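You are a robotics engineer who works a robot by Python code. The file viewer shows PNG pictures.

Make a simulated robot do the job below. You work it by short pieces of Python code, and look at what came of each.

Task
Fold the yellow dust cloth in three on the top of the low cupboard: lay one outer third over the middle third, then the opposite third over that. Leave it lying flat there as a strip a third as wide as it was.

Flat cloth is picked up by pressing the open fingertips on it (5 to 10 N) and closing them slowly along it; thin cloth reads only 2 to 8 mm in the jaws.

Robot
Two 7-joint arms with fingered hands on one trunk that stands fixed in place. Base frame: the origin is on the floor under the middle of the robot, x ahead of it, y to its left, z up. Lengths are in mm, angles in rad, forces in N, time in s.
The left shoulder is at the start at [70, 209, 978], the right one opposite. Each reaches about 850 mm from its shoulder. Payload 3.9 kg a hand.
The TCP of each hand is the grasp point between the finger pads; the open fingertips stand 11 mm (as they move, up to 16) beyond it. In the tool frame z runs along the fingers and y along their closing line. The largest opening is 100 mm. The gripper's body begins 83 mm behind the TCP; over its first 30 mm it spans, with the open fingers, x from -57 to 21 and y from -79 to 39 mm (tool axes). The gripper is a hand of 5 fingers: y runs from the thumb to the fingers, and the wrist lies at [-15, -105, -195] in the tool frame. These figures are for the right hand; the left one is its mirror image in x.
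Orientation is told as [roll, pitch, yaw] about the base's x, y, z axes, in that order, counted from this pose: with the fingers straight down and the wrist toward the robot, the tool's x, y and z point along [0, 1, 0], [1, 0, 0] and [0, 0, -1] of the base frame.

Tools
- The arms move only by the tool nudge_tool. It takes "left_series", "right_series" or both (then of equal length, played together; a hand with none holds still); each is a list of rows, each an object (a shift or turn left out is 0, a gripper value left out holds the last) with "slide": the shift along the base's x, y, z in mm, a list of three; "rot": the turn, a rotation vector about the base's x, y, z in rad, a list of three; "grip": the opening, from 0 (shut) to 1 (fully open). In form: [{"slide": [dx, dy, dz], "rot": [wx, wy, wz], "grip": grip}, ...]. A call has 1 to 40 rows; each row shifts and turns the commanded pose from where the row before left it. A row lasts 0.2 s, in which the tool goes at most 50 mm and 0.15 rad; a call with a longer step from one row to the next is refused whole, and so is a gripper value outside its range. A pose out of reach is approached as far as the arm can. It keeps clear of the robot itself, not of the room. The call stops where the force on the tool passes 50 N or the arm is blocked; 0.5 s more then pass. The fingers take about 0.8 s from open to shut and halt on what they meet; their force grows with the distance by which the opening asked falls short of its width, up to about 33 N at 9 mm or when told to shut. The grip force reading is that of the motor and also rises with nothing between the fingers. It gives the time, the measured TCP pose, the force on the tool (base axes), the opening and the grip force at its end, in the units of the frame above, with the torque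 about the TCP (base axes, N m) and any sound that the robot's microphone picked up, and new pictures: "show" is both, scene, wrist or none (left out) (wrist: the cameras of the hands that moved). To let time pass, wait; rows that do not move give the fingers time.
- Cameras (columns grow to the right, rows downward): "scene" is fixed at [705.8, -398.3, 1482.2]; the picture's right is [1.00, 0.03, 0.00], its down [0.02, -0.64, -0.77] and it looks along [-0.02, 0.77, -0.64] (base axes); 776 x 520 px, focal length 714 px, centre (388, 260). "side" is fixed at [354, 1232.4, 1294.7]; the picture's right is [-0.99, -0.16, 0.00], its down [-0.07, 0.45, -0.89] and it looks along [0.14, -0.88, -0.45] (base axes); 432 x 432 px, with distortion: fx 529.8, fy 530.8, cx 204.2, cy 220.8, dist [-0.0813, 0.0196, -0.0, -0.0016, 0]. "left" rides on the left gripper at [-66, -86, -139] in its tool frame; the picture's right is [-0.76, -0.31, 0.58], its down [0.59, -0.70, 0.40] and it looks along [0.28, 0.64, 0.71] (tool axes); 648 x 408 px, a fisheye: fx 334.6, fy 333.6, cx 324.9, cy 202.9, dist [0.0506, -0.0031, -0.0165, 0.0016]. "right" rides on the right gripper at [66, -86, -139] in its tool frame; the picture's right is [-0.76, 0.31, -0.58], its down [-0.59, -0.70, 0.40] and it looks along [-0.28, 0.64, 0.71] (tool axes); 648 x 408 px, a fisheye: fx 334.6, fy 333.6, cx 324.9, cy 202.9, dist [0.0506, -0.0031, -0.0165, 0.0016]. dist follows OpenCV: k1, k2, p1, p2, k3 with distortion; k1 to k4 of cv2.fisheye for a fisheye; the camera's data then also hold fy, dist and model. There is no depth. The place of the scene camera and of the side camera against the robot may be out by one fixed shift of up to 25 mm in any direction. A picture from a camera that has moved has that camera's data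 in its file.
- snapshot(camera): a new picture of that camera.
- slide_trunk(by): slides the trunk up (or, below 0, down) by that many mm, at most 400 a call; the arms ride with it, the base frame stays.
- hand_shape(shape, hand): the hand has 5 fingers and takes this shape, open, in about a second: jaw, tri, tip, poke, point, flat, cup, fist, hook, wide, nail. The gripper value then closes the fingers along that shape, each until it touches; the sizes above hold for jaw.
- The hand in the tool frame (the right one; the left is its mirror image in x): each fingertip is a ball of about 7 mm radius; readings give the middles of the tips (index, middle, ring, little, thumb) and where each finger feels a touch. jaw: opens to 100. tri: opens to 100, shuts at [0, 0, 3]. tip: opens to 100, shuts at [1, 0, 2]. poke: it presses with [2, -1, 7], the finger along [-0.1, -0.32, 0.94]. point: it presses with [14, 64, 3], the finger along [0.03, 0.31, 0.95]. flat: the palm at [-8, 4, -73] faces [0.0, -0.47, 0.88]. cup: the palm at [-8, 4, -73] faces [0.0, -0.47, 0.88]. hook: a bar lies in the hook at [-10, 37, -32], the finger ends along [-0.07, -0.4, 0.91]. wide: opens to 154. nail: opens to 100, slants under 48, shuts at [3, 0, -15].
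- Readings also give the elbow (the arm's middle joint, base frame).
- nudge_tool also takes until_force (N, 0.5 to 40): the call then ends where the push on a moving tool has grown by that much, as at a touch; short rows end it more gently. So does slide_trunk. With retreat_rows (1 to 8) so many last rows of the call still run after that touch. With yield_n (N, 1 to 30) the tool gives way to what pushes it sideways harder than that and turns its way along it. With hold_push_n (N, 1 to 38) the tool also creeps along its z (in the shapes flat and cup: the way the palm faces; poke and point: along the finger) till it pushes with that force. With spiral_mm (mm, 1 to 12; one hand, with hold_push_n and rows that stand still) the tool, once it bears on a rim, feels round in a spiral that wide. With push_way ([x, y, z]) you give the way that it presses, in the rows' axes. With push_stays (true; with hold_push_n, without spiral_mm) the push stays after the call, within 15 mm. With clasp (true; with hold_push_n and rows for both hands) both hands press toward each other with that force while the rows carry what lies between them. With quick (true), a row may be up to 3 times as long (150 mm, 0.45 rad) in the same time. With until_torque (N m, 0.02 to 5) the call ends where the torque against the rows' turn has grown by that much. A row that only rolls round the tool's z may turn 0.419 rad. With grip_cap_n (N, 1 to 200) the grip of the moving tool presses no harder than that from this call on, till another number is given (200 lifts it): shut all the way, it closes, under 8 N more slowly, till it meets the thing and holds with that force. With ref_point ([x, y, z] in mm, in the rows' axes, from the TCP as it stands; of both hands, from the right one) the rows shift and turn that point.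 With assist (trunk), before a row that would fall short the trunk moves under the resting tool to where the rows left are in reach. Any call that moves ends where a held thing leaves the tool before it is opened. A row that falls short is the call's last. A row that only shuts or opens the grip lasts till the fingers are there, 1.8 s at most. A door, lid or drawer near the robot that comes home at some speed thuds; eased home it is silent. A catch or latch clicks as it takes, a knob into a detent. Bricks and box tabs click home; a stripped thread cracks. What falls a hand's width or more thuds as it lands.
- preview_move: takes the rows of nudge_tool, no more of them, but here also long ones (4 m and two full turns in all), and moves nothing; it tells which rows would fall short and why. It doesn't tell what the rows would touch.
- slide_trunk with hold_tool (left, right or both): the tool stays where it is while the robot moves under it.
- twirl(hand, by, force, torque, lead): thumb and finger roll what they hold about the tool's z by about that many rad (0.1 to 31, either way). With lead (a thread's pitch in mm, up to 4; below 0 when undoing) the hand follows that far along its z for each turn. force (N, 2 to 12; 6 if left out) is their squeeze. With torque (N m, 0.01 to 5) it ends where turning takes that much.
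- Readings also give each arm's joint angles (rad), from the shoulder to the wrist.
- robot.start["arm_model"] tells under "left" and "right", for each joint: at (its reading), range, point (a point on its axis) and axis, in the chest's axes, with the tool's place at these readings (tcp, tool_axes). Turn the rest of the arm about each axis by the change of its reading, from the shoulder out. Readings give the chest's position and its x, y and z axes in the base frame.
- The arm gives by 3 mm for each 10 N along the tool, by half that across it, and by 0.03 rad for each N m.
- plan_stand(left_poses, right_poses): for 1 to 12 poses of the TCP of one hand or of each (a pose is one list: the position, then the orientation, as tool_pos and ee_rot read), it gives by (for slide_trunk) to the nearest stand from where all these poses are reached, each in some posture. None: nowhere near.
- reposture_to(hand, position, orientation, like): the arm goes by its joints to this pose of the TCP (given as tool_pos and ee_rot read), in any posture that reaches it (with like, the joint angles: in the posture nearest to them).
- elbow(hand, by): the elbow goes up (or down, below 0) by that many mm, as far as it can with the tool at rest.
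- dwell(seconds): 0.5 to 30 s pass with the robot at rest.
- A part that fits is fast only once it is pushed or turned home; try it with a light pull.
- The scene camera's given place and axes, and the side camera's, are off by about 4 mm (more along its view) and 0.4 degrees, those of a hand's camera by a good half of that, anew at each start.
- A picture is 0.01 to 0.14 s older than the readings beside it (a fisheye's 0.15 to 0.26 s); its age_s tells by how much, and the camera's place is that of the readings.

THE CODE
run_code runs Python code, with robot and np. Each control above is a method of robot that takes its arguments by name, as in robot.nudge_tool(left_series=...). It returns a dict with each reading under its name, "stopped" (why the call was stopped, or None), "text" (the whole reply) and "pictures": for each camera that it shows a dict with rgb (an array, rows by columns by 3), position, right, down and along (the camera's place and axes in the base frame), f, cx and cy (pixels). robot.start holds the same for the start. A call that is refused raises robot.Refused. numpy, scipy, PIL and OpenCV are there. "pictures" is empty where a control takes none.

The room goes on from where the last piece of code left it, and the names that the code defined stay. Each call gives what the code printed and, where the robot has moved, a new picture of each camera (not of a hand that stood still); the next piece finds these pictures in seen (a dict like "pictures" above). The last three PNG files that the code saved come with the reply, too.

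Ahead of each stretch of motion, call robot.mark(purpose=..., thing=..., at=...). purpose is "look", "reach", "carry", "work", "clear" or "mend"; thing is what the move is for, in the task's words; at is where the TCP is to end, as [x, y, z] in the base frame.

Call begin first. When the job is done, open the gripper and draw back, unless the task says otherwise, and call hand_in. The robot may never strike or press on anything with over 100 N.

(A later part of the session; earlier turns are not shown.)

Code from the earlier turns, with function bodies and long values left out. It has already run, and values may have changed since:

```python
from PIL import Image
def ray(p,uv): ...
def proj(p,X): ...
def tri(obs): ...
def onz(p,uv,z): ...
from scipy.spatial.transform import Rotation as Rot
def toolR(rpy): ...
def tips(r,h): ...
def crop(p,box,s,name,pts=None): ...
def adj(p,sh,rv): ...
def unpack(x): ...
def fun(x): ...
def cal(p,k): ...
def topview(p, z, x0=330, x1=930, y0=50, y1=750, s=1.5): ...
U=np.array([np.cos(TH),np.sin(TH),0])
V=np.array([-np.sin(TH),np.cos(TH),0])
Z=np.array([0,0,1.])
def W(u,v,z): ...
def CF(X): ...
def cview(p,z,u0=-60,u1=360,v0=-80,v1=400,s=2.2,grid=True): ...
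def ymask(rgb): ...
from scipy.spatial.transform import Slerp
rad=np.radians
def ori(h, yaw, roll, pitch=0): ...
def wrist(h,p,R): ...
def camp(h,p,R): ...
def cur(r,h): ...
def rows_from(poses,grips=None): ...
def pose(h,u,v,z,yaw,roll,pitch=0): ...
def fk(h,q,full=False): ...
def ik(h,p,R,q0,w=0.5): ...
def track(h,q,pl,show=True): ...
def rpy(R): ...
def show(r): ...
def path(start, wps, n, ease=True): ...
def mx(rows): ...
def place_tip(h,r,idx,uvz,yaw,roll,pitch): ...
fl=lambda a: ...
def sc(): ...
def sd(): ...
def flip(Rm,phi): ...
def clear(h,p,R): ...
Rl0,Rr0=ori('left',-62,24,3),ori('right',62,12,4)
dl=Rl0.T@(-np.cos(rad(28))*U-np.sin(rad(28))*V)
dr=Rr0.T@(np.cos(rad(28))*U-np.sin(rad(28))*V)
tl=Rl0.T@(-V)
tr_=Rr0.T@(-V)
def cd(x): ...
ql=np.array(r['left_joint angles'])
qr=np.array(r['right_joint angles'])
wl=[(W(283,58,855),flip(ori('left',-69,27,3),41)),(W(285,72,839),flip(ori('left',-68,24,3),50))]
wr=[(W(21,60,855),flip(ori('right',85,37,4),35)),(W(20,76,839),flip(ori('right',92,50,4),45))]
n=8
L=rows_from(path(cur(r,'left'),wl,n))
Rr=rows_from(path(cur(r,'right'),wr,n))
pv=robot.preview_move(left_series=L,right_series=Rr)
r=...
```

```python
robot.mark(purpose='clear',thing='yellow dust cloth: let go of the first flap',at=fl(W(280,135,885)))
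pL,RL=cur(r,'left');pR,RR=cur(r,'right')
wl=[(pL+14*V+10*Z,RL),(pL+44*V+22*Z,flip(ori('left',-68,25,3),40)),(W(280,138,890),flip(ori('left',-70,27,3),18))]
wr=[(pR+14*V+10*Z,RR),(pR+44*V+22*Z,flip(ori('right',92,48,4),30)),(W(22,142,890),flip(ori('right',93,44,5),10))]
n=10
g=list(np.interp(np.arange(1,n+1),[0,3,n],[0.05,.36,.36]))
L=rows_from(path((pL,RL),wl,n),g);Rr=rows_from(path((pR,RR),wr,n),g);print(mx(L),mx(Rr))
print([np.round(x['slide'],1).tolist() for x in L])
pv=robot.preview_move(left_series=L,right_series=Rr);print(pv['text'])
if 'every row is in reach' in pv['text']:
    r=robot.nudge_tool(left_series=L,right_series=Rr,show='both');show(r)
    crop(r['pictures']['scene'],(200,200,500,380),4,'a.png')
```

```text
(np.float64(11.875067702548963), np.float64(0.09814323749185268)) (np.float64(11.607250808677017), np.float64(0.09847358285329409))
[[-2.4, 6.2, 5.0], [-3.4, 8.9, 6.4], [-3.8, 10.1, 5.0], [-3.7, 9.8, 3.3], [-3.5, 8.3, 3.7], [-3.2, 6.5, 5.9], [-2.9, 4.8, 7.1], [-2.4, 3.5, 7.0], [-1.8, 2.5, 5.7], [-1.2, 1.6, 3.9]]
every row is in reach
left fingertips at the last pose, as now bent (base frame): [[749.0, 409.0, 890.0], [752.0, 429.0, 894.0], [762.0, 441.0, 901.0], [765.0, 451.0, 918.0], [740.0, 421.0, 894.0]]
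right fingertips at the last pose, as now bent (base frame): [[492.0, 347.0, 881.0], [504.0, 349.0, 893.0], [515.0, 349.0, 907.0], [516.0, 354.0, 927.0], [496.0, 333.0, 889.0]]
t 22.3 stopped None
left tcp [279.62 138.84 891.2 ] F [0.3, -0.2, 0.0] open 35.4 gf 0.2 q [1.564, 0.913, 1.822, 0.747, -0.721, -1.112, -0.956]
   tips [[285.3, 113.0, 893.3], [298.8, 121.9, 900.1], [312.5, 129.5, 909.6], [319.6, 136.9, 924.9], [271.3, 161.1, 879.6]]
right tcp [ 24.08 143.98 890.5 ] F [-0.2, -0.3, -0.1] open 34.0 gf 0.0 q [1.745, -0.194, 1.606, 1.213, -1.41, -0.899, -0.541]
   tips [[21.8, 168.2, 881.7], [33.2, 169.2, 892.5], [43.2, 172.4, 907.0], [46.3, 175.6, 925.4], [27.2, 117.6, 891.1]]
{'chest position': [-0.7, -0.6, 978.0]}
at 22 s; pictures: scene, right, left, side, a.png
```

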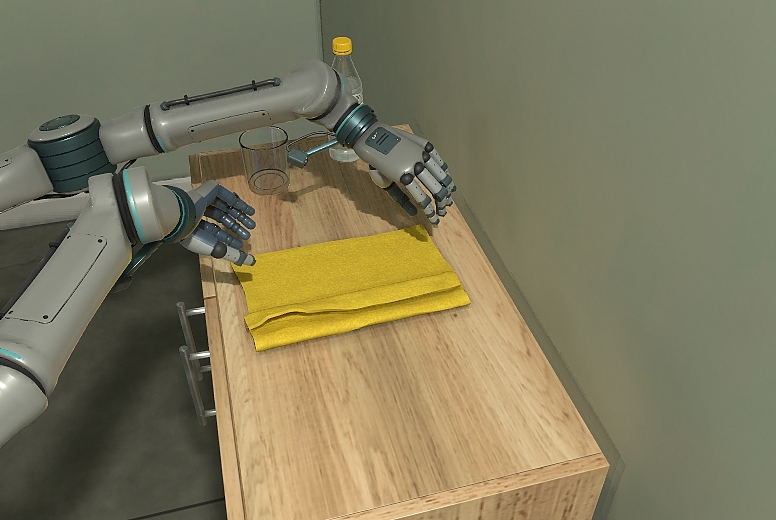

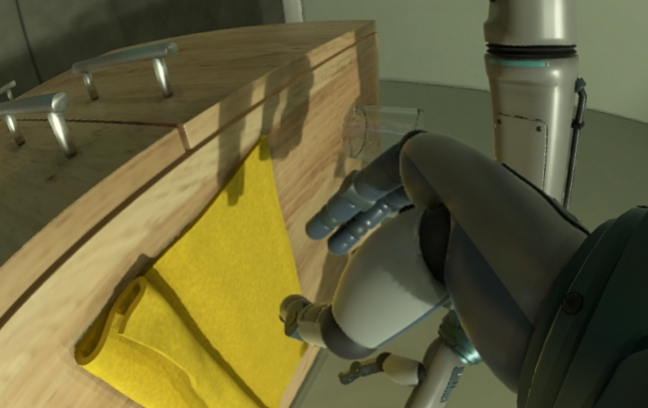

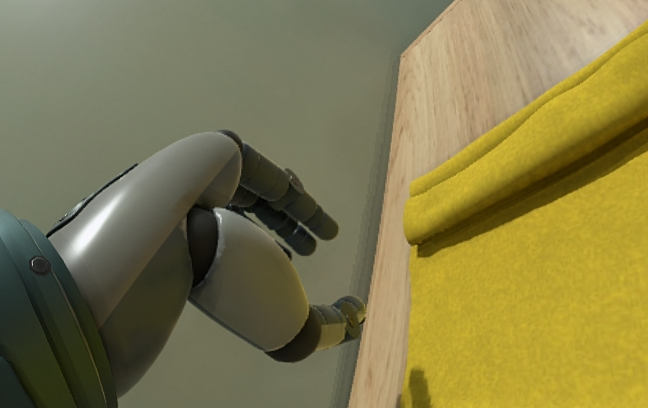

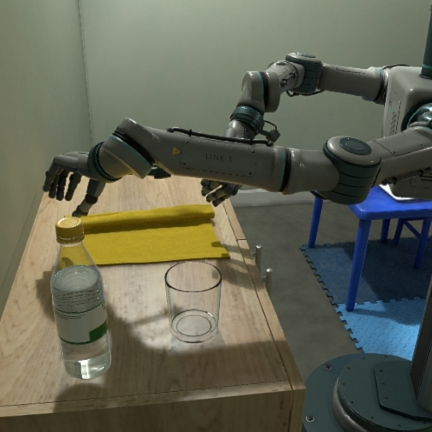

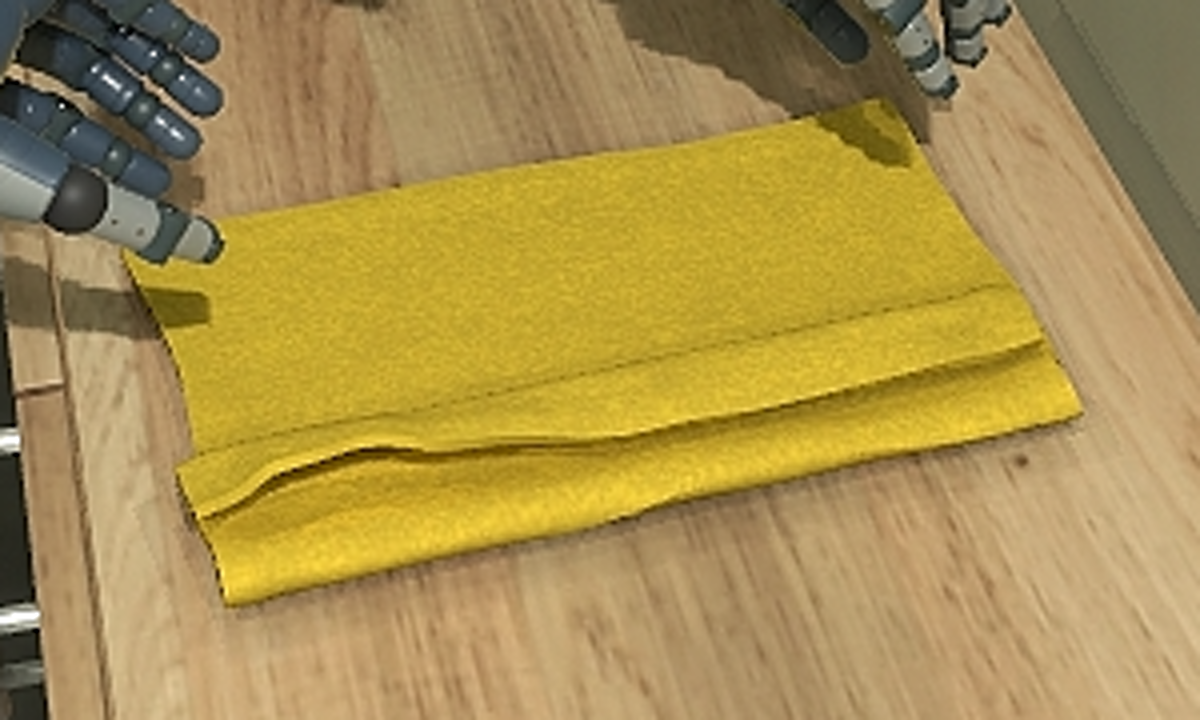

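```python
crop(seen['right'],(50,230,290,408),5,'b.png')
crop(seen['left'],(390,10,648,280),4,'a.png')
Image.fromarray(cview(sc(),815)).save('t1.png')
print('tail corner near',CF(tri([(seen['right'],(122,332)),(sc(),(249.5,329))])[0]))
print('hairpin near',CF(tri([(seen['right'],(141,280)),(sc(),(244.5,317))])[0]))
print('tail corner far',CF(tri([(seen['left'],(411,196)),(sc(),(460.5,285))])[0]))
print('hairpin far',CF(tri([(seen['left'],(404,222)),(sc(),(453,271.5))])[0]))
print('farL',CF(onz(sc(),(421,224.5),805)),'nearL',CF(onz(seen['right'],(266,133),805)))
```

```text
tail corner near [  6.48  63.31 823.91]
hairpin near [  3.61  91.91 817.15]
tail corner far [299.44  49.82 822.52]
hairpin far [299.57  75.61 827.21]
farL [[308.12 219.78 805.  ]] nearL [[  6.39 235.93 805.  ]]
at 22 s; pictures: b.png, a.png, t1.png
```

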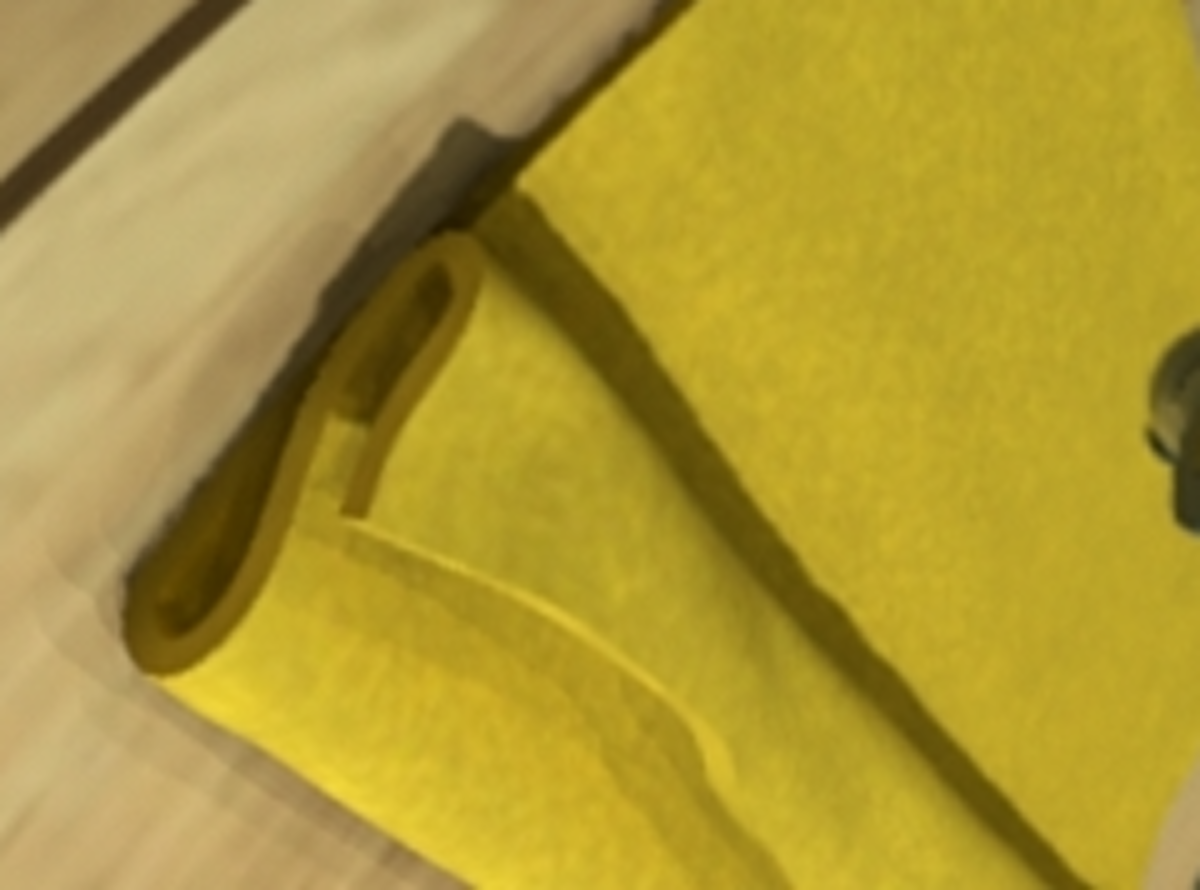

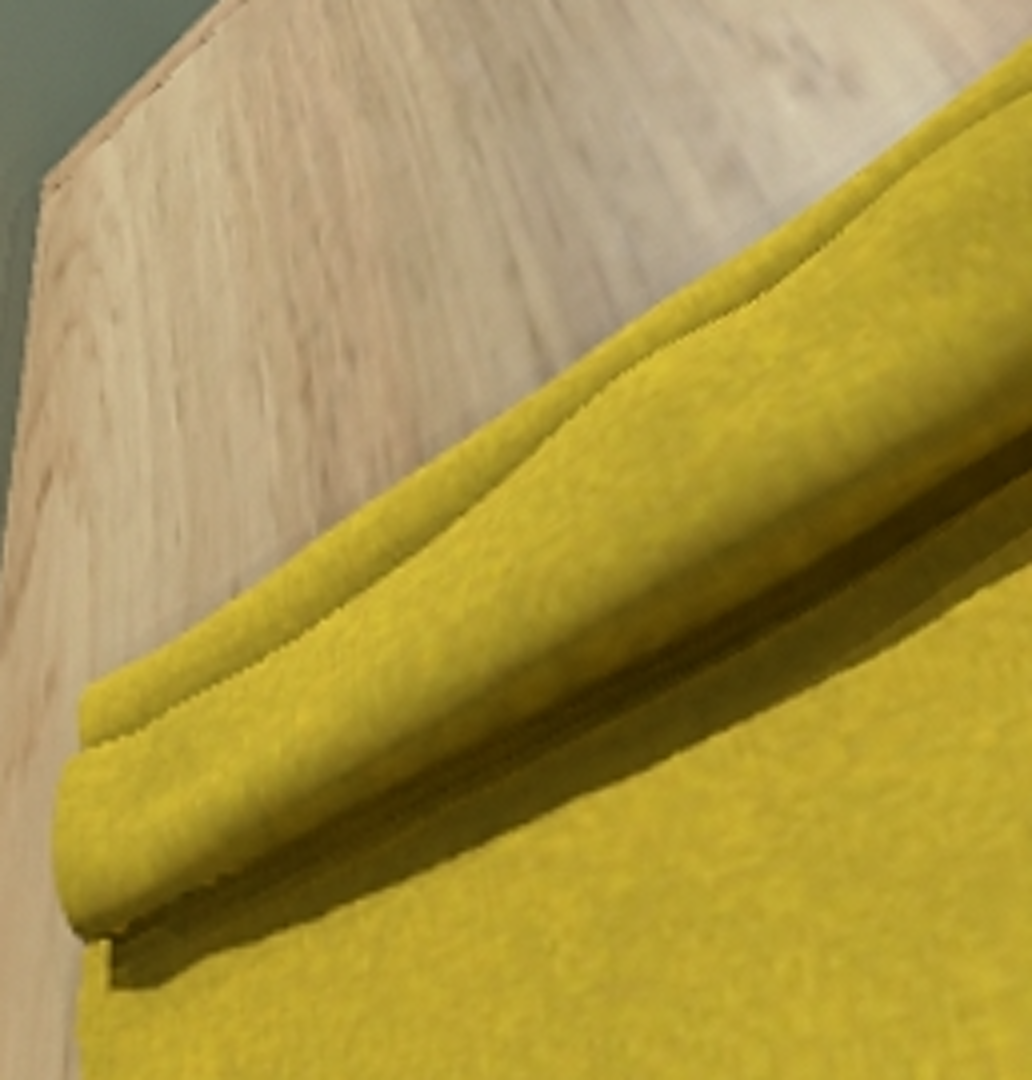

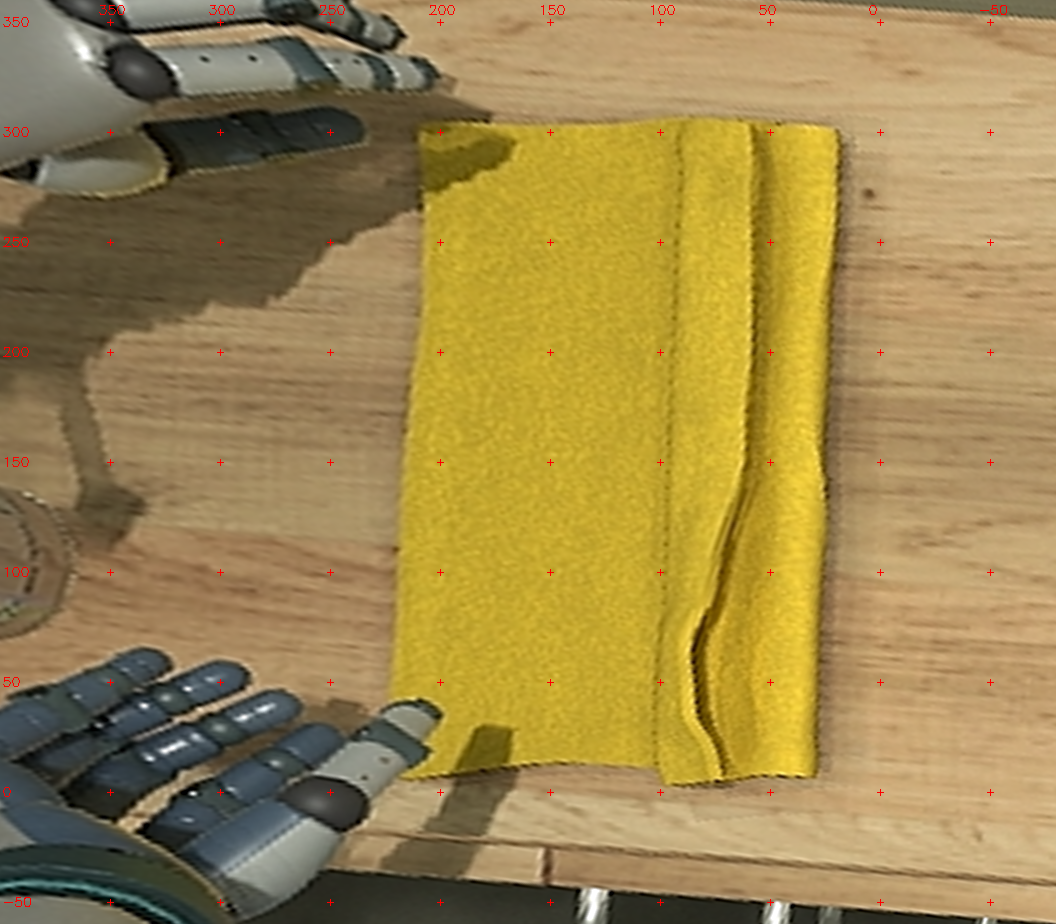

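```python
def curve3d(pa,A,pb,B,z0=803,z1=860):
    B=np.array(B,float);t=np.linspace(0,len(B)-1,400);Bd=np.stack([np.interp(t,np.arange(len(B)),B[:,i]) for i in(0,1)],1)
    for a in A:
        zs=np.arange(z0,z1,.5);X=np.array([onz(pa,a,z)[0] for z in zs]);uv=proj(pb,X)
        d=np.linalg.norm(uv[:,None]-Bd[None],axis=2).min(1);i=d.argmin();print(CF(X[i]).round(1),round(d[i],1))
A=[(200+x/4-.4,200+y/4-.4) for x,y in[(198,517),(240,503),(280,472),(330,452),(380,446),(430,449),(500,446),(560,440),(620,436)]]
B=[(50+x/5-.4,230+y/5-.4) for x,y in[(362,520),(450,555),(550,610),(650,685),(705,735),(735,785),(770,850),(800,890)]]
curve3d(sc(),A,seen['right'],B)
A=[(200+x/4-.4,200+y/4-.4) for x,y in[(1043,338),(980,350),(900,371),(820,393),(740,412),(660,430)]]
B=[(390+x/4-.4,10+y/4-.4) for x,y in[(82,750),(140,730),(220,682),(300,637),(400,565),(500,485),(600,392),(660,347),(740,308),(820,245),(900,170),(1030,92)]]
print();curve3d(sc(),A,seen['left'],B)
for h in('left','right'): print(r[h+'_fingertips'])
```

```text
[  5.7  62.1 825. ] 2.3
[ 20.   65.8 823. ] 0.1
[ 34.6  68.3 830. ] 0.3
[ 51.6  68.4 833.5] 0.1
[ 68.1  67.7 831.5] 0.1
[ 84.3  66.4 826. ] 0.1
[106.7  60.4 825.5] 0.2
[127.1  59.5 822.5] 2.4
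[148.9  62.6 814.5] 7.6

[299.7  50.8 823.5] 0.7
[277.4  54.  822. ] 0.4
[247.9  54.8 820.5] 0.3
[217.8  53.2 821. ] 0.6
[188.2  51.5 823. ] 0.4
[160.   52.3 823. ] 0.6
[[-6.4, 25.3, 4.9], [11.1, 24.5, 3.5], [29.0, 25.8, -0.1], [43.3, 26.9, -11.7], [-0.6, -26.3, 2.9]]
[[5.2, 25.0, 4.0], [-10.5, 24.4, 4.1], [-28.0, 25.7, 0.4], [-43.2, 27.0, -10.9], [0.0, -26.4, 2.6]]
at 22 s; pictures: none, as the robot has not moved
```

```python
robot.mark(purpose='mend',thing='yellow dust cloth: turn out the doubled edge of the first flap',at=fl(W(258,165,840)))
RLs=flip(ori('left',-80,25,0),-20);RRs=ori('right',90,32,20)
def tp(R,t,uvz): return W(*uvz)-R@np.array(t),R
tiL=[-6,42,2.5];tiR=[0,-43,3]
wl=[tp(flip(ori('left',-77,26,0),-8),tiL,(268,48,868)),tp(RLs,tiL,(262,37,830))]
wr=[tp(ori('right',91,36,12),tiR,(48,60,870)),tp(RRs,tiR,(55,48,832))]
for h,w in(('left',wl),('right',wr)):
    p,R=w[-1];print(h,CF(p),CF(wrist(h,p,R)).round(),CF(camp(h,p,R)).round(),clear(h,p,R))
n=9
g=list(np.interp(np.arange(1,n+1),[0,5,n],[0.36,.7,.7]))
L=rows_from(path(cur(r,'left'),wl,n),g);Rr=rows_from(path(cur(r,'right'),wr,n),g);print(mx(L),mx(Rr))
sw=lambda R,t,pts:[tp(R,t,a) for a in pts]
pv=robot.preview_move(left_series=L+rows_from([wl[-1]]+sw(RLs,tiL,[(262,50,816),(262,125,824)])),right_series=Rr+rows_from([wr[-1]]+sw(RRs,tiR,[(55,72,821),(55,135,824)])));print(pv['text'])
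if 'every row is in reach' in pv['text']:
    r=robot.nudge_tool(left_series=L,right_series=Rr,show='both');show(r)
    crop(r['pictures']['scene'],(200,200,500,380),4,'a.png')
```

```text
left [259.02  74.94 848.92] [ 173.   98. 1052.] [127. 102. 963.] {'thumb0': 109, 'thumb1': 70, 'wrist': 197, 'cuff': 152, 'cam': 136, 'knuck': 78}
right [ 53.41  87.54 849.1 ] [-37. -70. 976.] [-76. -22. 898.] {'thumb0': 65, 'thumb1': 45, 'wrist': 121, 'cuff': 101, 'cam': 71, 'knuck': 92}
(np.float64(11.88754603819213), np.float64(0.11582482653832572)) (np.float64(11.629838987817243), np.float64(0.08003768001331345))
every row is in reach
left fingertips at the last pose, as now bent (base frame): [[722.0, 420.0, 828.0], [736.0, 425.0, 836.0], [750.0, 428.0, 847.0], [760.0, 426.0, 863.0], [702.0, 462.0, 849.0]]
right fingertips at the last pose, as now bent (base frame): [[504.0, 398.0, 843.0], [518.0, 400.0, 851.0], [532.0, 401.0, 862.0], [539.0, 399.0, 880.0], [525.0, 353.0, 829.0]]
t 24.5 stopped None
left tcp [259.88  74.54 848.8 ] F [-0.5, -0.5, 0.0] open 70.0 gf 0.0 q [1.735, 0.609, 1.475, 0.7, -1.061, -1.353, -0.801]
   tips [[263.2, 38.1, 828.7], [279.0, 37.4, 835.9], [292.4, 35.9, 847.7], [298.7, 28.8, 867.2], [253.8, 114.9, 861.3]]
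right tcp [ 51.64  86.2  846.9 ] F [0.9, 0.3, 0.8] open 70.2 gf 0.1 q [1.417, 0.005, 1.773, 1.185, -1.136, -0.742, -0.906]
   tips [[48.6, 127.3, 854.9], [63.1, 124.8, 863.7], [76.0, 121.4, 874.3], [80.0, 114.4, 895.2], [53.2, 46.4, 828.8]]
{'chest position': [-0.6, -0.5, 978.0]}
at 24 s; pictures: scene, right, left, side, a.png
```

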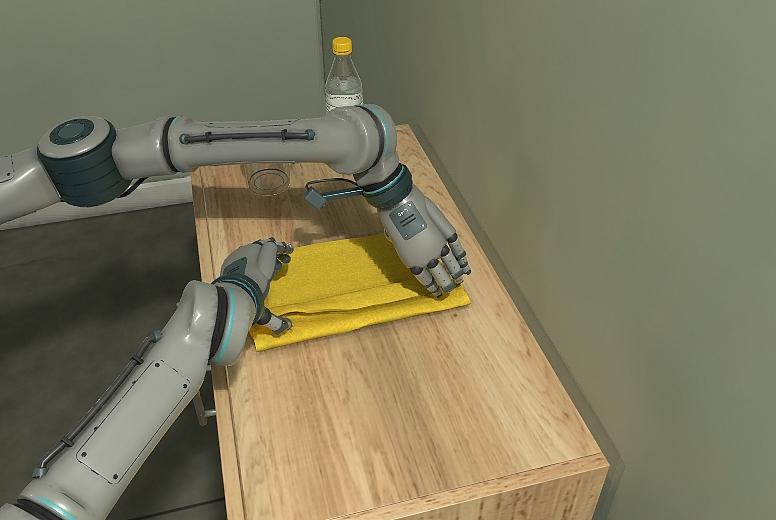

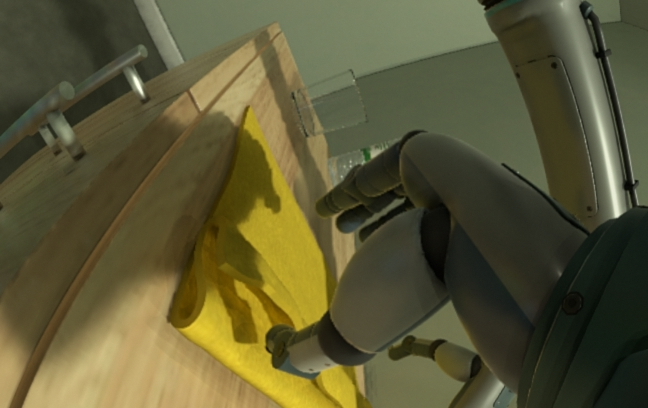

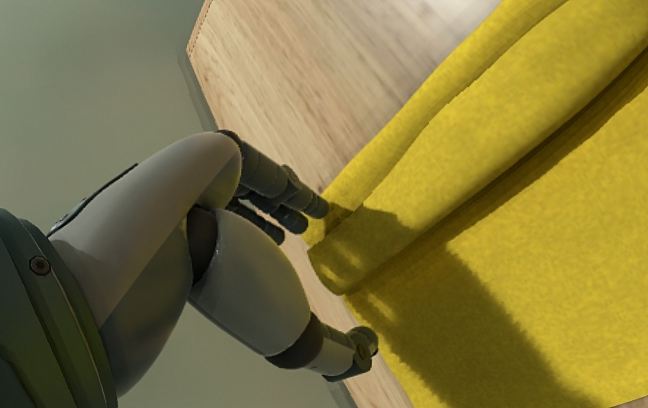

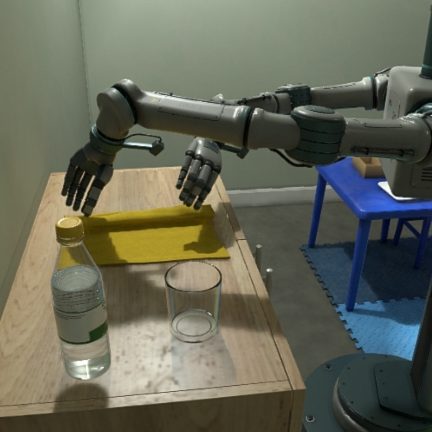

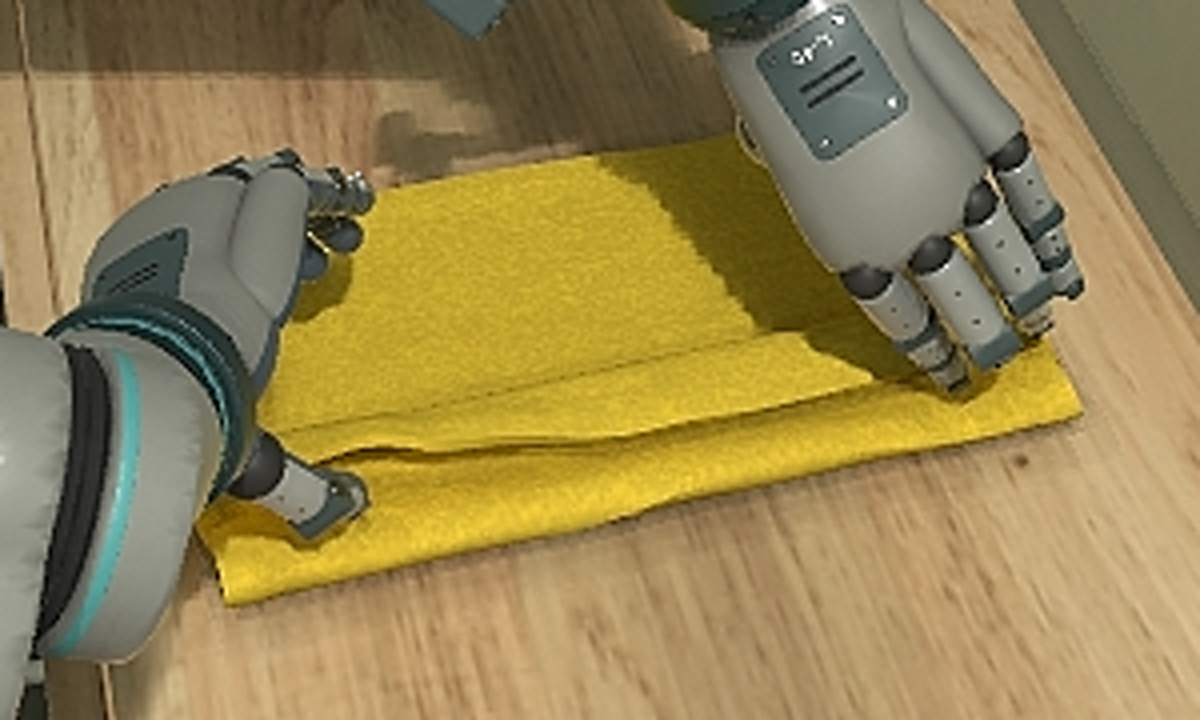

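```python
def tipway(r,h,idx,pts):
    p,R=cur(r,h);t=tips(r,h)[idx];return [(p+W(*a)-t,R) for a in pts]
def lin(start,wps,ns):
    out=[start]
    for w,n in zip(wps,ns):
        a=out[-1];sl=Slerp([0,1],Rot.from_matrix([a[1],w[1]]))
        out+=[(a[0]+(w[0]-a[0])*t,sl(t).as_matrix()) for t in np.arange(1,n+1)/n]
    return out
ns=[2,3,2,2]
L=rows_from(lin(cur(r,'left'),tipway(r,'left',0,[(263,38,816),(263,53,815.5),(263,62,823),(263,73,830)]),ns))
Rr=rows_from(lin(cur(r,'right'),tipway(r,'right',4,[(53,54,821),(53,70,820),(53,80,825),(53,90,830)]),ns))
r=robot.nudge_tool(left_series=L,right_series=Rr,show='both');show(r)
crop(r['pictures']['scene'],(200,200,500,380),4,'a.png')
```

```text
t 26.8 stopped None
left tcp [260.97 109.05 850.3 ] F [0.4, -0.1, 0.1] open 70.1 gf 0.1 q [1.716, 0.688, 1.534, 0.737, -1.082, -1.379, -0.834]
   tips [[264.8, 70.8, 830.5], [280.1, 71.9, 837.4], [293.5, 70.4, 849.3], [299.8, 63.3, 868.8], [254.9, 149.4, 862.7]]
right tcp [ 50.74 129.74 850.5 ] F [-0.7, 0.6, 0.4] open 70.2 gf 0.0 q [1.438, -0.117, 1.751, 1.094, -1.175, -0.71, -0.871]
   tips [[47.8, 170.9, 858.5], [62.2, 168.3, 867.3], [75.2, 164.9, 877.9], [79.2, 157.9, 898.8], [52.3, 89.9, 832.4]]
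{'chest position': [-0.4, -0.2, 977.9]}
at 27 s; pictures: scene, right, left, side, a.png
```

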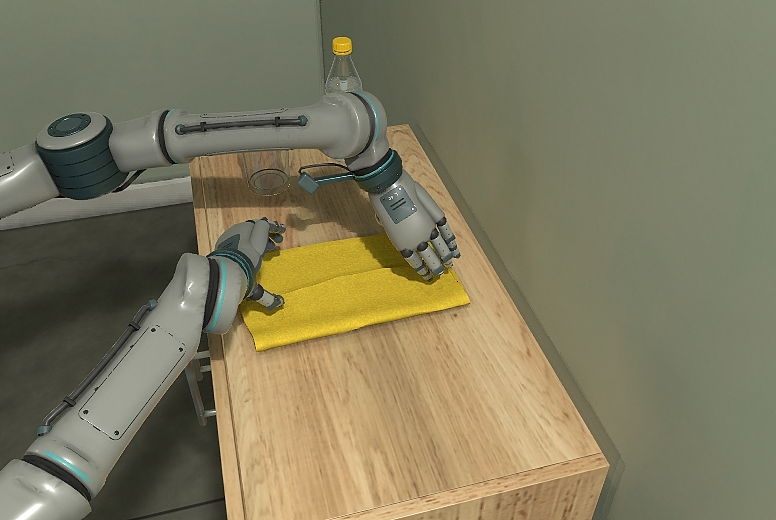

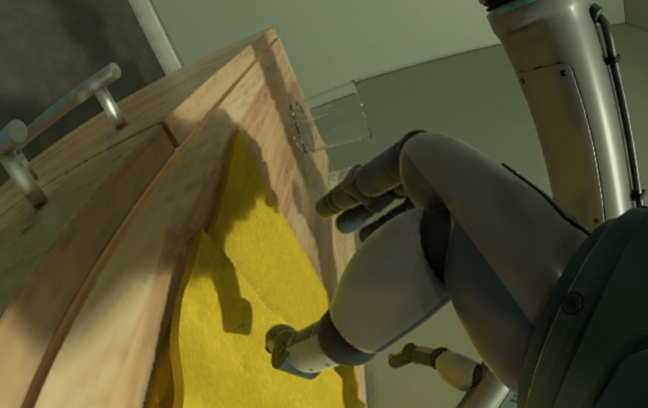

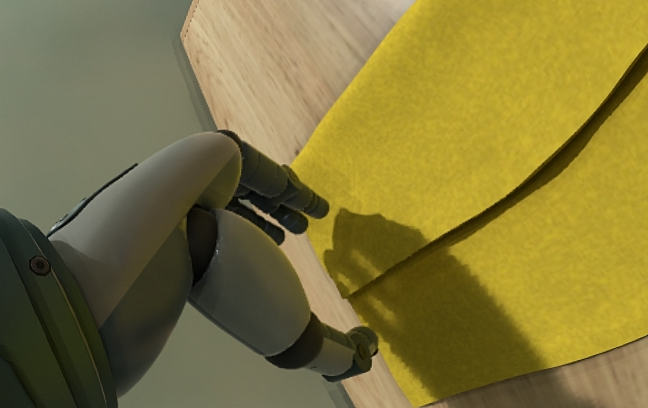

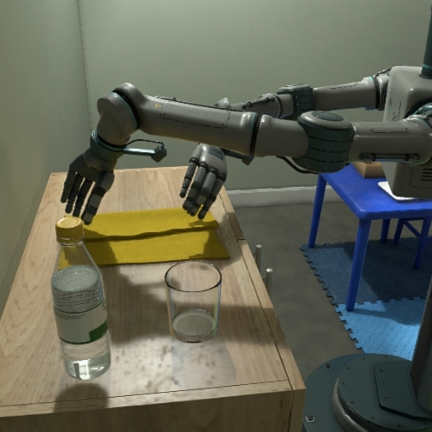

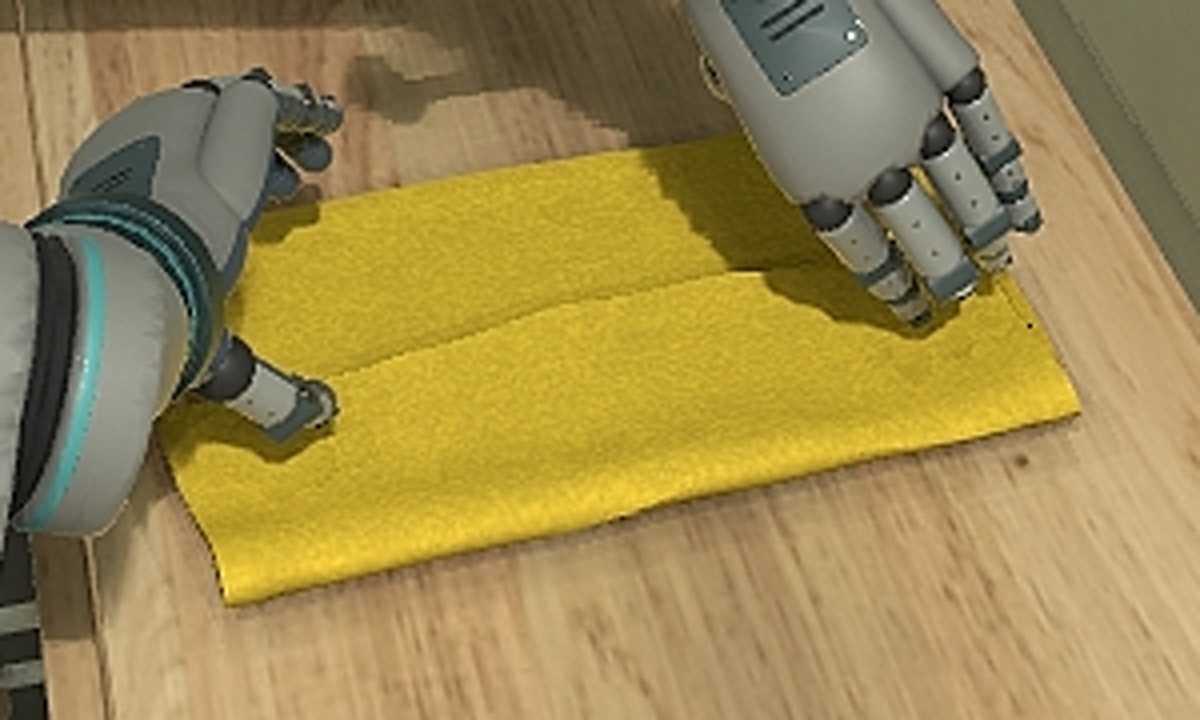

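```python
Image.fromarray(cview(sc(),810)).save('t1.png')
Image.fromarray(cview(seen['left'],808)).save('t2.png')
crop(seen['side'],(50,185,250,285),6,'b.png')
print('farL',CF(onz(seen['left'],(417,406),805)),'flap far corner',CF(onz(seen['left'],(343,298),810)))
print('nearL',CF(onz(seen['right'],(240,128),805)),CF(onz(sd(),(229,255),805)),'flap near corner',CF(onz(seen['right'],(203,230),810)))
```

```text
farL [[308.7  216.96 805.  ]] flap far corner [[309.59 123.82 810.  ]]
nearL [[  8.15 236.31 805.  ]] [[  8.12 233.09 805.  ]] flap near corner [[  4.29 126.8  810.  ]]
at 27 s; pictures: t1.png, t2.png, b.png
```

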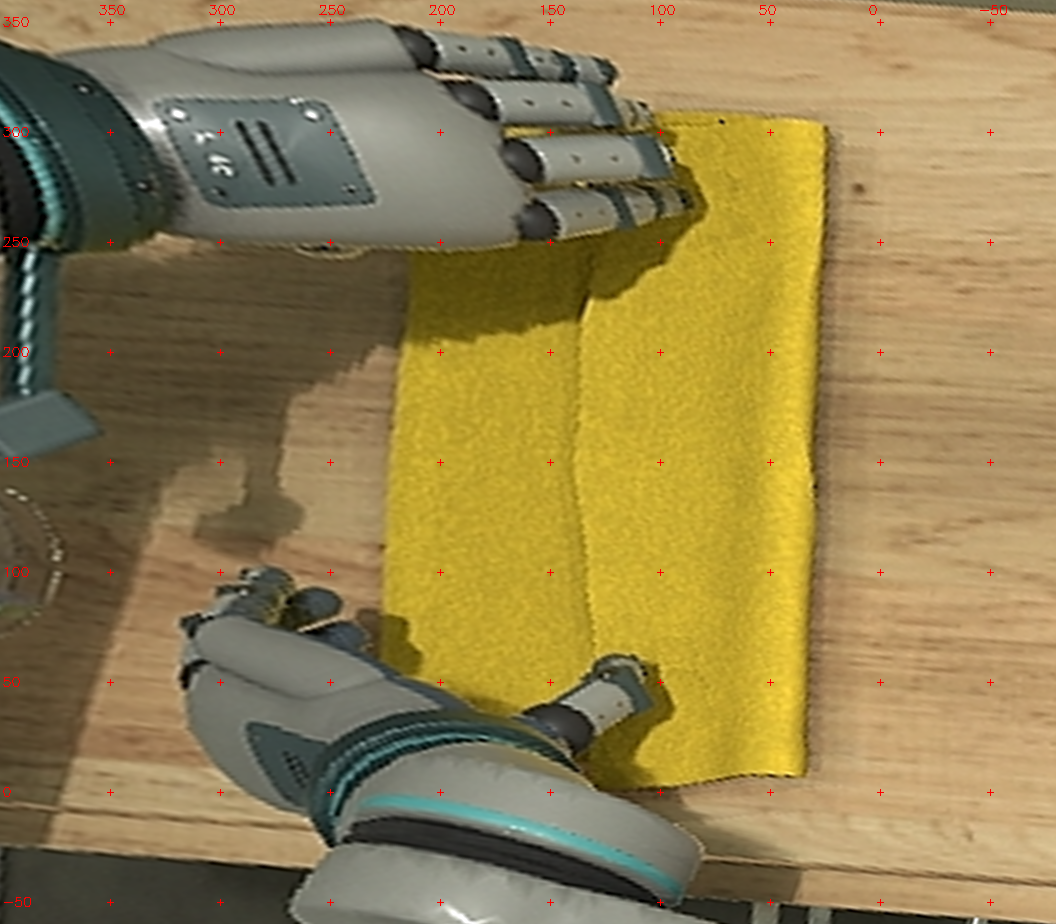

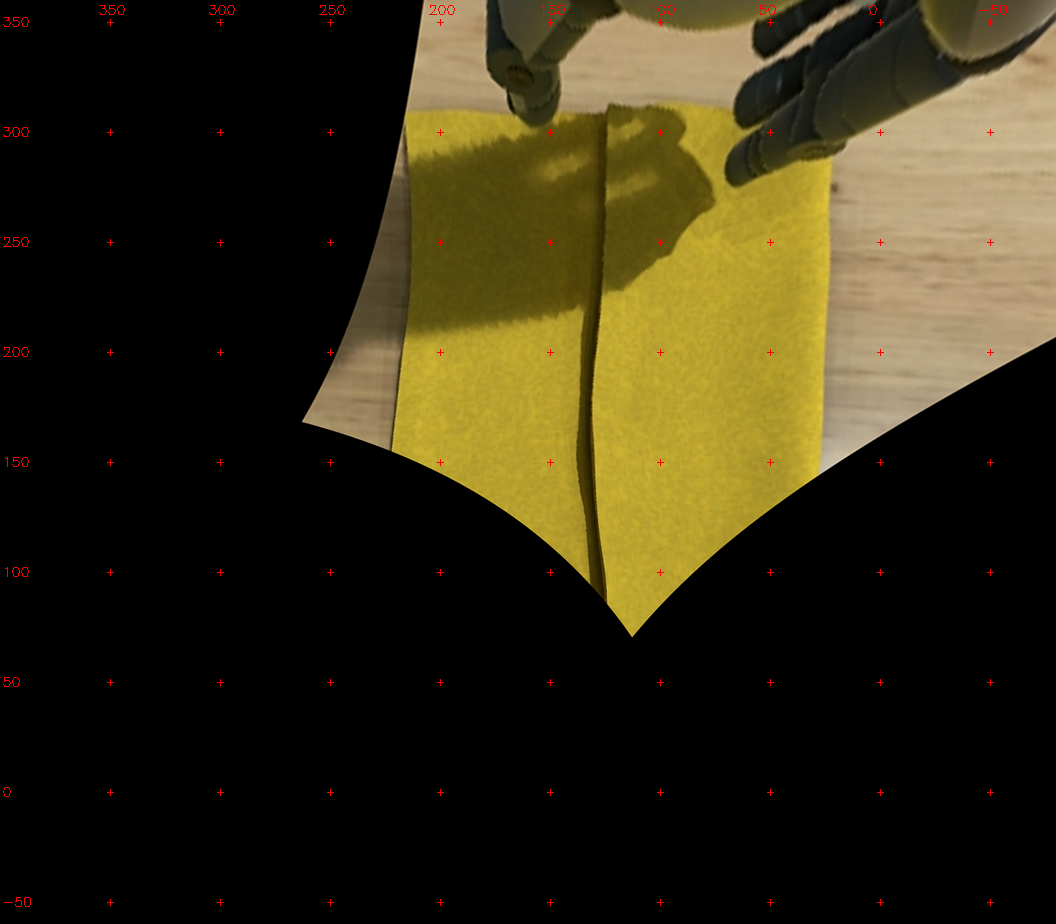

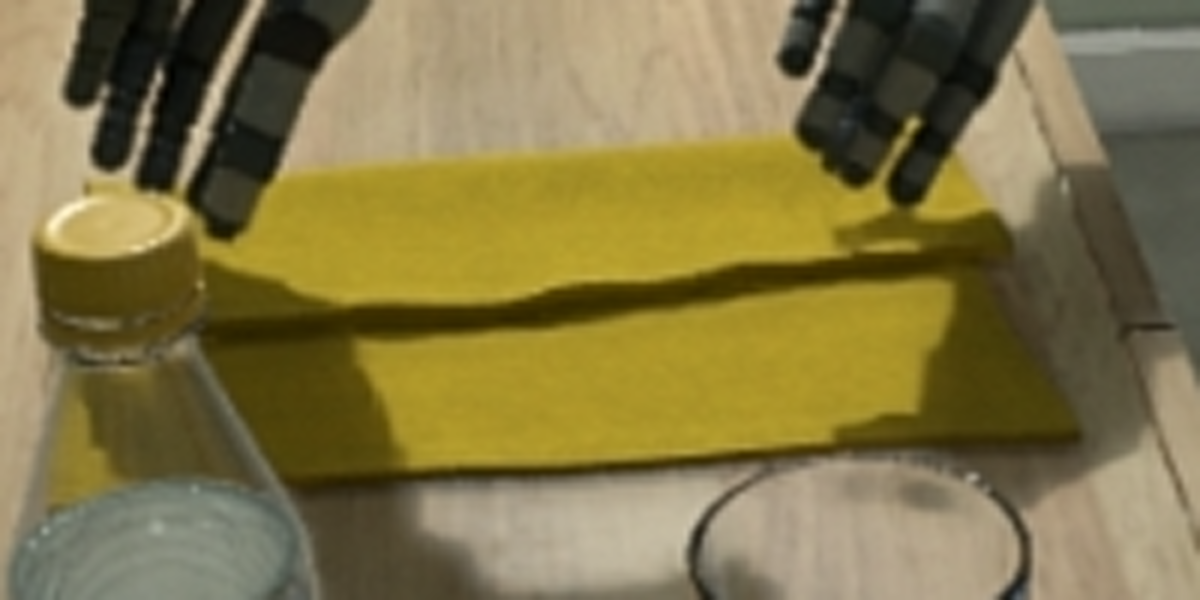

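```python
FT={'left':np.array([[-6.4,25.8,4.5],[11.1,25,3.6],[28.5,26.2,0],[43,27,-11.7],[-0.6,-26.8,3]]),'right':np.array([[5.6,25.8,4.3],[-10.6,25,4.1],[-28,26,.5],[-43.2,27.5,-11],[0,-26.6,2.5]])}
RL2=ori('left',-87,36,5.5);RR2=ori('right',95,40,5.5)
tL=tp(RL2,FT['left'][4],(287,210,826));tR=tp(RR2,FT['right'][0],(24,229,826))
for h,t in(('left',tL),('right',tR)): print(h,CF(t[0]),CF(t[0]+FT[h]@t[1].T).round(1).tolist(),CF(wrist(h,*t)).round(),CF(camp(h,*t)).round(),clear(h,*t))
wl=[(W(274,150,858),flip(ori('left',-84,31,3),-9)),tL]
wr=[(W(38,170,858),ori('right',93,37,12)),tR]
n=9
g=list(np.interp(np.arange(1,n+1),[0,7,n],[0.7,.37,.37]))
L=rows_from(path(cur(r,'left'),wl,n),g);Rr=rows_from(path(cur(r,'right'),wr,n),g);print(mx(L),mx(Rr))
fL=[(tL[0]-15*Z,RL2),(W(287,135,845),flip(RL2,-18)),(W(287,92,839),flip(RL2,-35))]
fR=[(tR[0]-15*Z,RR2),(W(24,140,851),flip(RR2,-15)),(W(24,92,839),flip(RR2,-28))]
print(clear('left',*fL[-1]),clear('right',*fR[-1]))
pv=robot.preview_move(left_series=L+rows_from([tL]+fL),right_series=Rr+rows_from([tR]+fR));print(pv['text'])
if 'every row is in reach' in pv['text']:
    robot.mark(purpose='reach',thing='yellow dust cloth, both corners of its left edge',at=fl(tL[0]-15*Z))
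    r=robot.nudge_tool(left_series=L,right_series=Rr,show='both');show(r)
```

```text
left [287.11 183.56 831.34] [[286.0, 157.1, 826.4], [299.5, 159.6, 837.3], [311.4, 160.3, 850.5], [316.2, 161.5, 868.5], [287.0, 210.0, 826.0]] [178. 299. 987.] [147. 269. 896.] {'thumb0': 63, 'thumb1': 36, 'wrist': 132, 'cuff': 103, 'cam': 69, 'knuck': 68}
right [ 27.82 202.89 830.39] [[24.0, 229.0, 826.0], [36.4, 228.3, 836.4], [47.4, 228.9, 850.4], [51.7, 229.0, 869.1], [31.7, 176.8, 825.9]] [-75.  74. 979.] [-104.   99.  886.] {'thumb0': 59, 'thumb1': 34, 'wrist': 124, 'cuff': 96, 'cam': 59, 'knuck': 63}
(np.float64(12.433206446345272), np.float64(0.0728133968123361)) (np.float64(12.185680359950679), np.float64(0.045908063170161155))
{'thumb0': 98, 'thumb1': 61, 'wrist': 178, 'cuff': 133, 'cam': 114, 'knuck': 53} {'thumb0': 28, 'thumb1': 22, 'wrist': 54, 'cuff': 50, 'cam': 12, 'knuck': 73}
every row is in reach
left fingertips at the last pose, as now bent (base frame): [[775.0, 353.0, 812.0], [789.0, 354.0, 821.0], [802.0, 352.0, 833.0], [808.0, 342.0, 852.0], [749.0, 420.0, 858.0]]
right fingertips at the last pose, as now bent (base frame): [[500.0, 323.0, 856.0], [514.0, 323.0, 865.0], [527.0, 321.0, 877.0], [532.0, 311.0, 895.0], [537.0, 259.0, 813.0]]
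t 29.1 stopped None
left tcp [285.5  183.83 830.  ] F [-0.6, 0.4, -0.5] open 35.4 gf 0.0 q [1.496, 0.894, 1.817, 0.623, -0.658, -1.216, -1.478]
   tips [[283.6, 157.5, 825.8], [298.0, 158.5, 836.0], [308.4, 160.8, 847.8], [313.3, 160.7, 867.4], [284.7, 209.6, 824.8]]
right tcp [ 28.81 204.1  830.3 ] F [-0.1, -0.7, -0.2] open 48.0 gf 0.0 q [1.574, -0.333, 1.567, 1.023, -1.386, -0.67, -0.709]
   tips [[23.3, 240.8, 827.7], [37.5, 228.8, 837.9], [48.7, 230.4, 850.5], [49.3, 242.1, 873.2], [32.6, 176.7, 825.0]]
{'chest position': [0.5, 0.9, 975.8]}
at 29 s; pictures: scene, right, left, side
```

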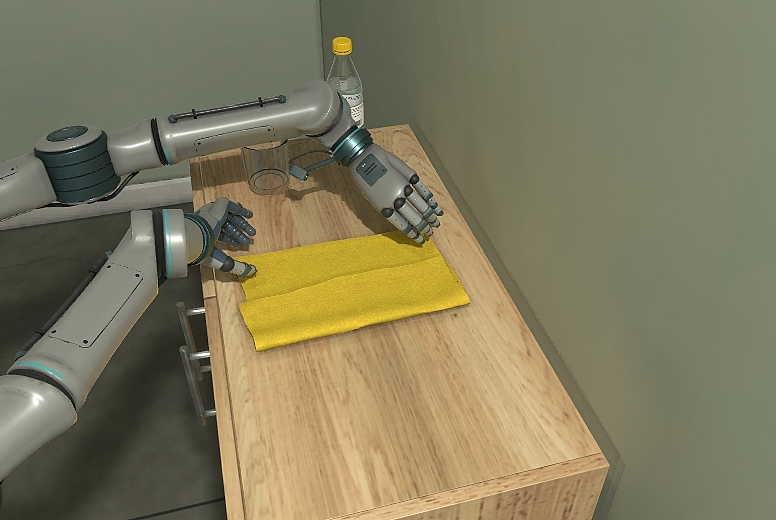

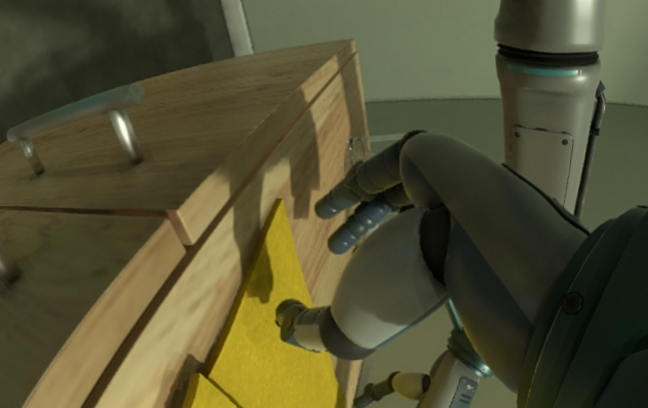

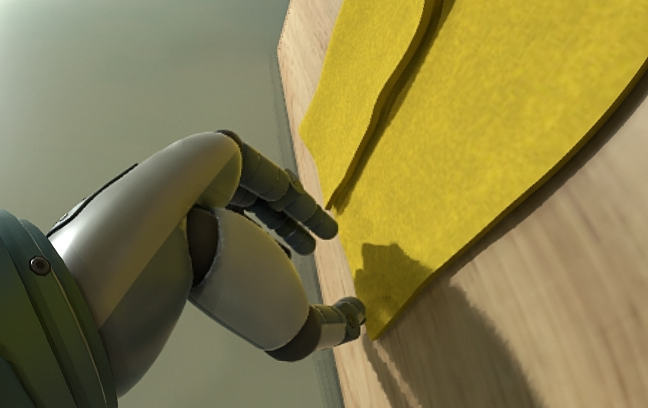

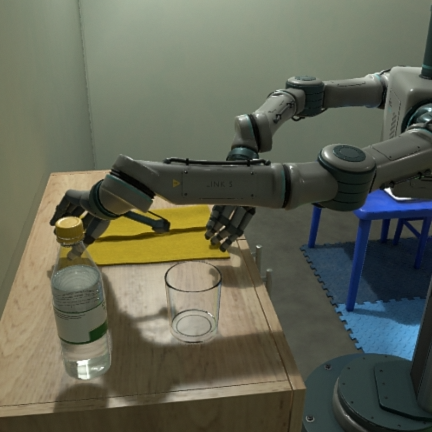

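```python
print(r['text'])
s=robot.snapshot(camera='right');print(s['text'])
crop(s['pictures']['right'],(230,120,430,360),4,'a.png',proj(s['pictures']['right'],tips(r,'right')))
print('nearL',CF(onz(seen['right'],(282,198),805)),'farL',CF(onz(seen['left'],(369,332),805)))
Image.fromarray(cview(sc(),810)).save('t1.png')
```

```text
time_s: 29.1
left_tool_pos: [729.9, 468.6, 830.0]
left_ee_rot: [0.627, -0.095, -1.152]
left_wrist_force: [-0.6, 0.4, -0.5]
left_moment: [0.06, 0.0, 0.01]
left_opening: 35.4
left_grasp_force: 0.0
left_shape: jaw
left_fingertips: [[-6.5, 25.7, 3.5], [11.1, 26.4, 3.7], [26.6, 25.8, 0.2], [42.0, 28.0, -12.7], [-1.2, -26.2, 2.5]]
left_joint angles: [1.496, 0.894, 1.817, 0.623, -0.658, -1.216, -1.478]
left_elbow: [273.6, 415.1, 970.6]
right_tool_pos: [483.1, 395.2, 830.3]
right_ee_rot: [-0.7, -0.102, 2.024]
right_wrist_force: [-0.1, -0.7, -0.2]
right_moment: [-0.02, -0.01, 0.04]
right_opening: 48.0
right_grasp_force: 0.0
right_shape: jaw
right_fingertips: [[5.9, 36.6, 3.4], [-11.5, 24.5, 3.0], [-28.2, 26.4, 0.8], [-43.2, 40.3, -14.6], [0.5, -28.0, 2.8]]
right_joint angles: [1.574, -0.333, 1.567, 1.023, -1.386, -0.67, -0.709]
right_elbow: [332.1, -86.5, 977.4]
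left joints allow a turn about the tool's z of: [0.175, -0.698]
right joints allow a turn about the tool's z of: [0.175, -0.175]
trunk travel left (down, up): [-620.0, 220.0]
chest position: [0.5, 0.9, 975.8]
chest axes: [[1.0, 0.0, 0.0001], [0.0, 1.0, -0.0001], [-0.0001, 0.0001, 1.0]]
taken
nearL [[  5.25 232.31 805.  ]] farL [[314.42 210.93 805.  ]]
at 29 s; pictures: a.png, t1.png
```

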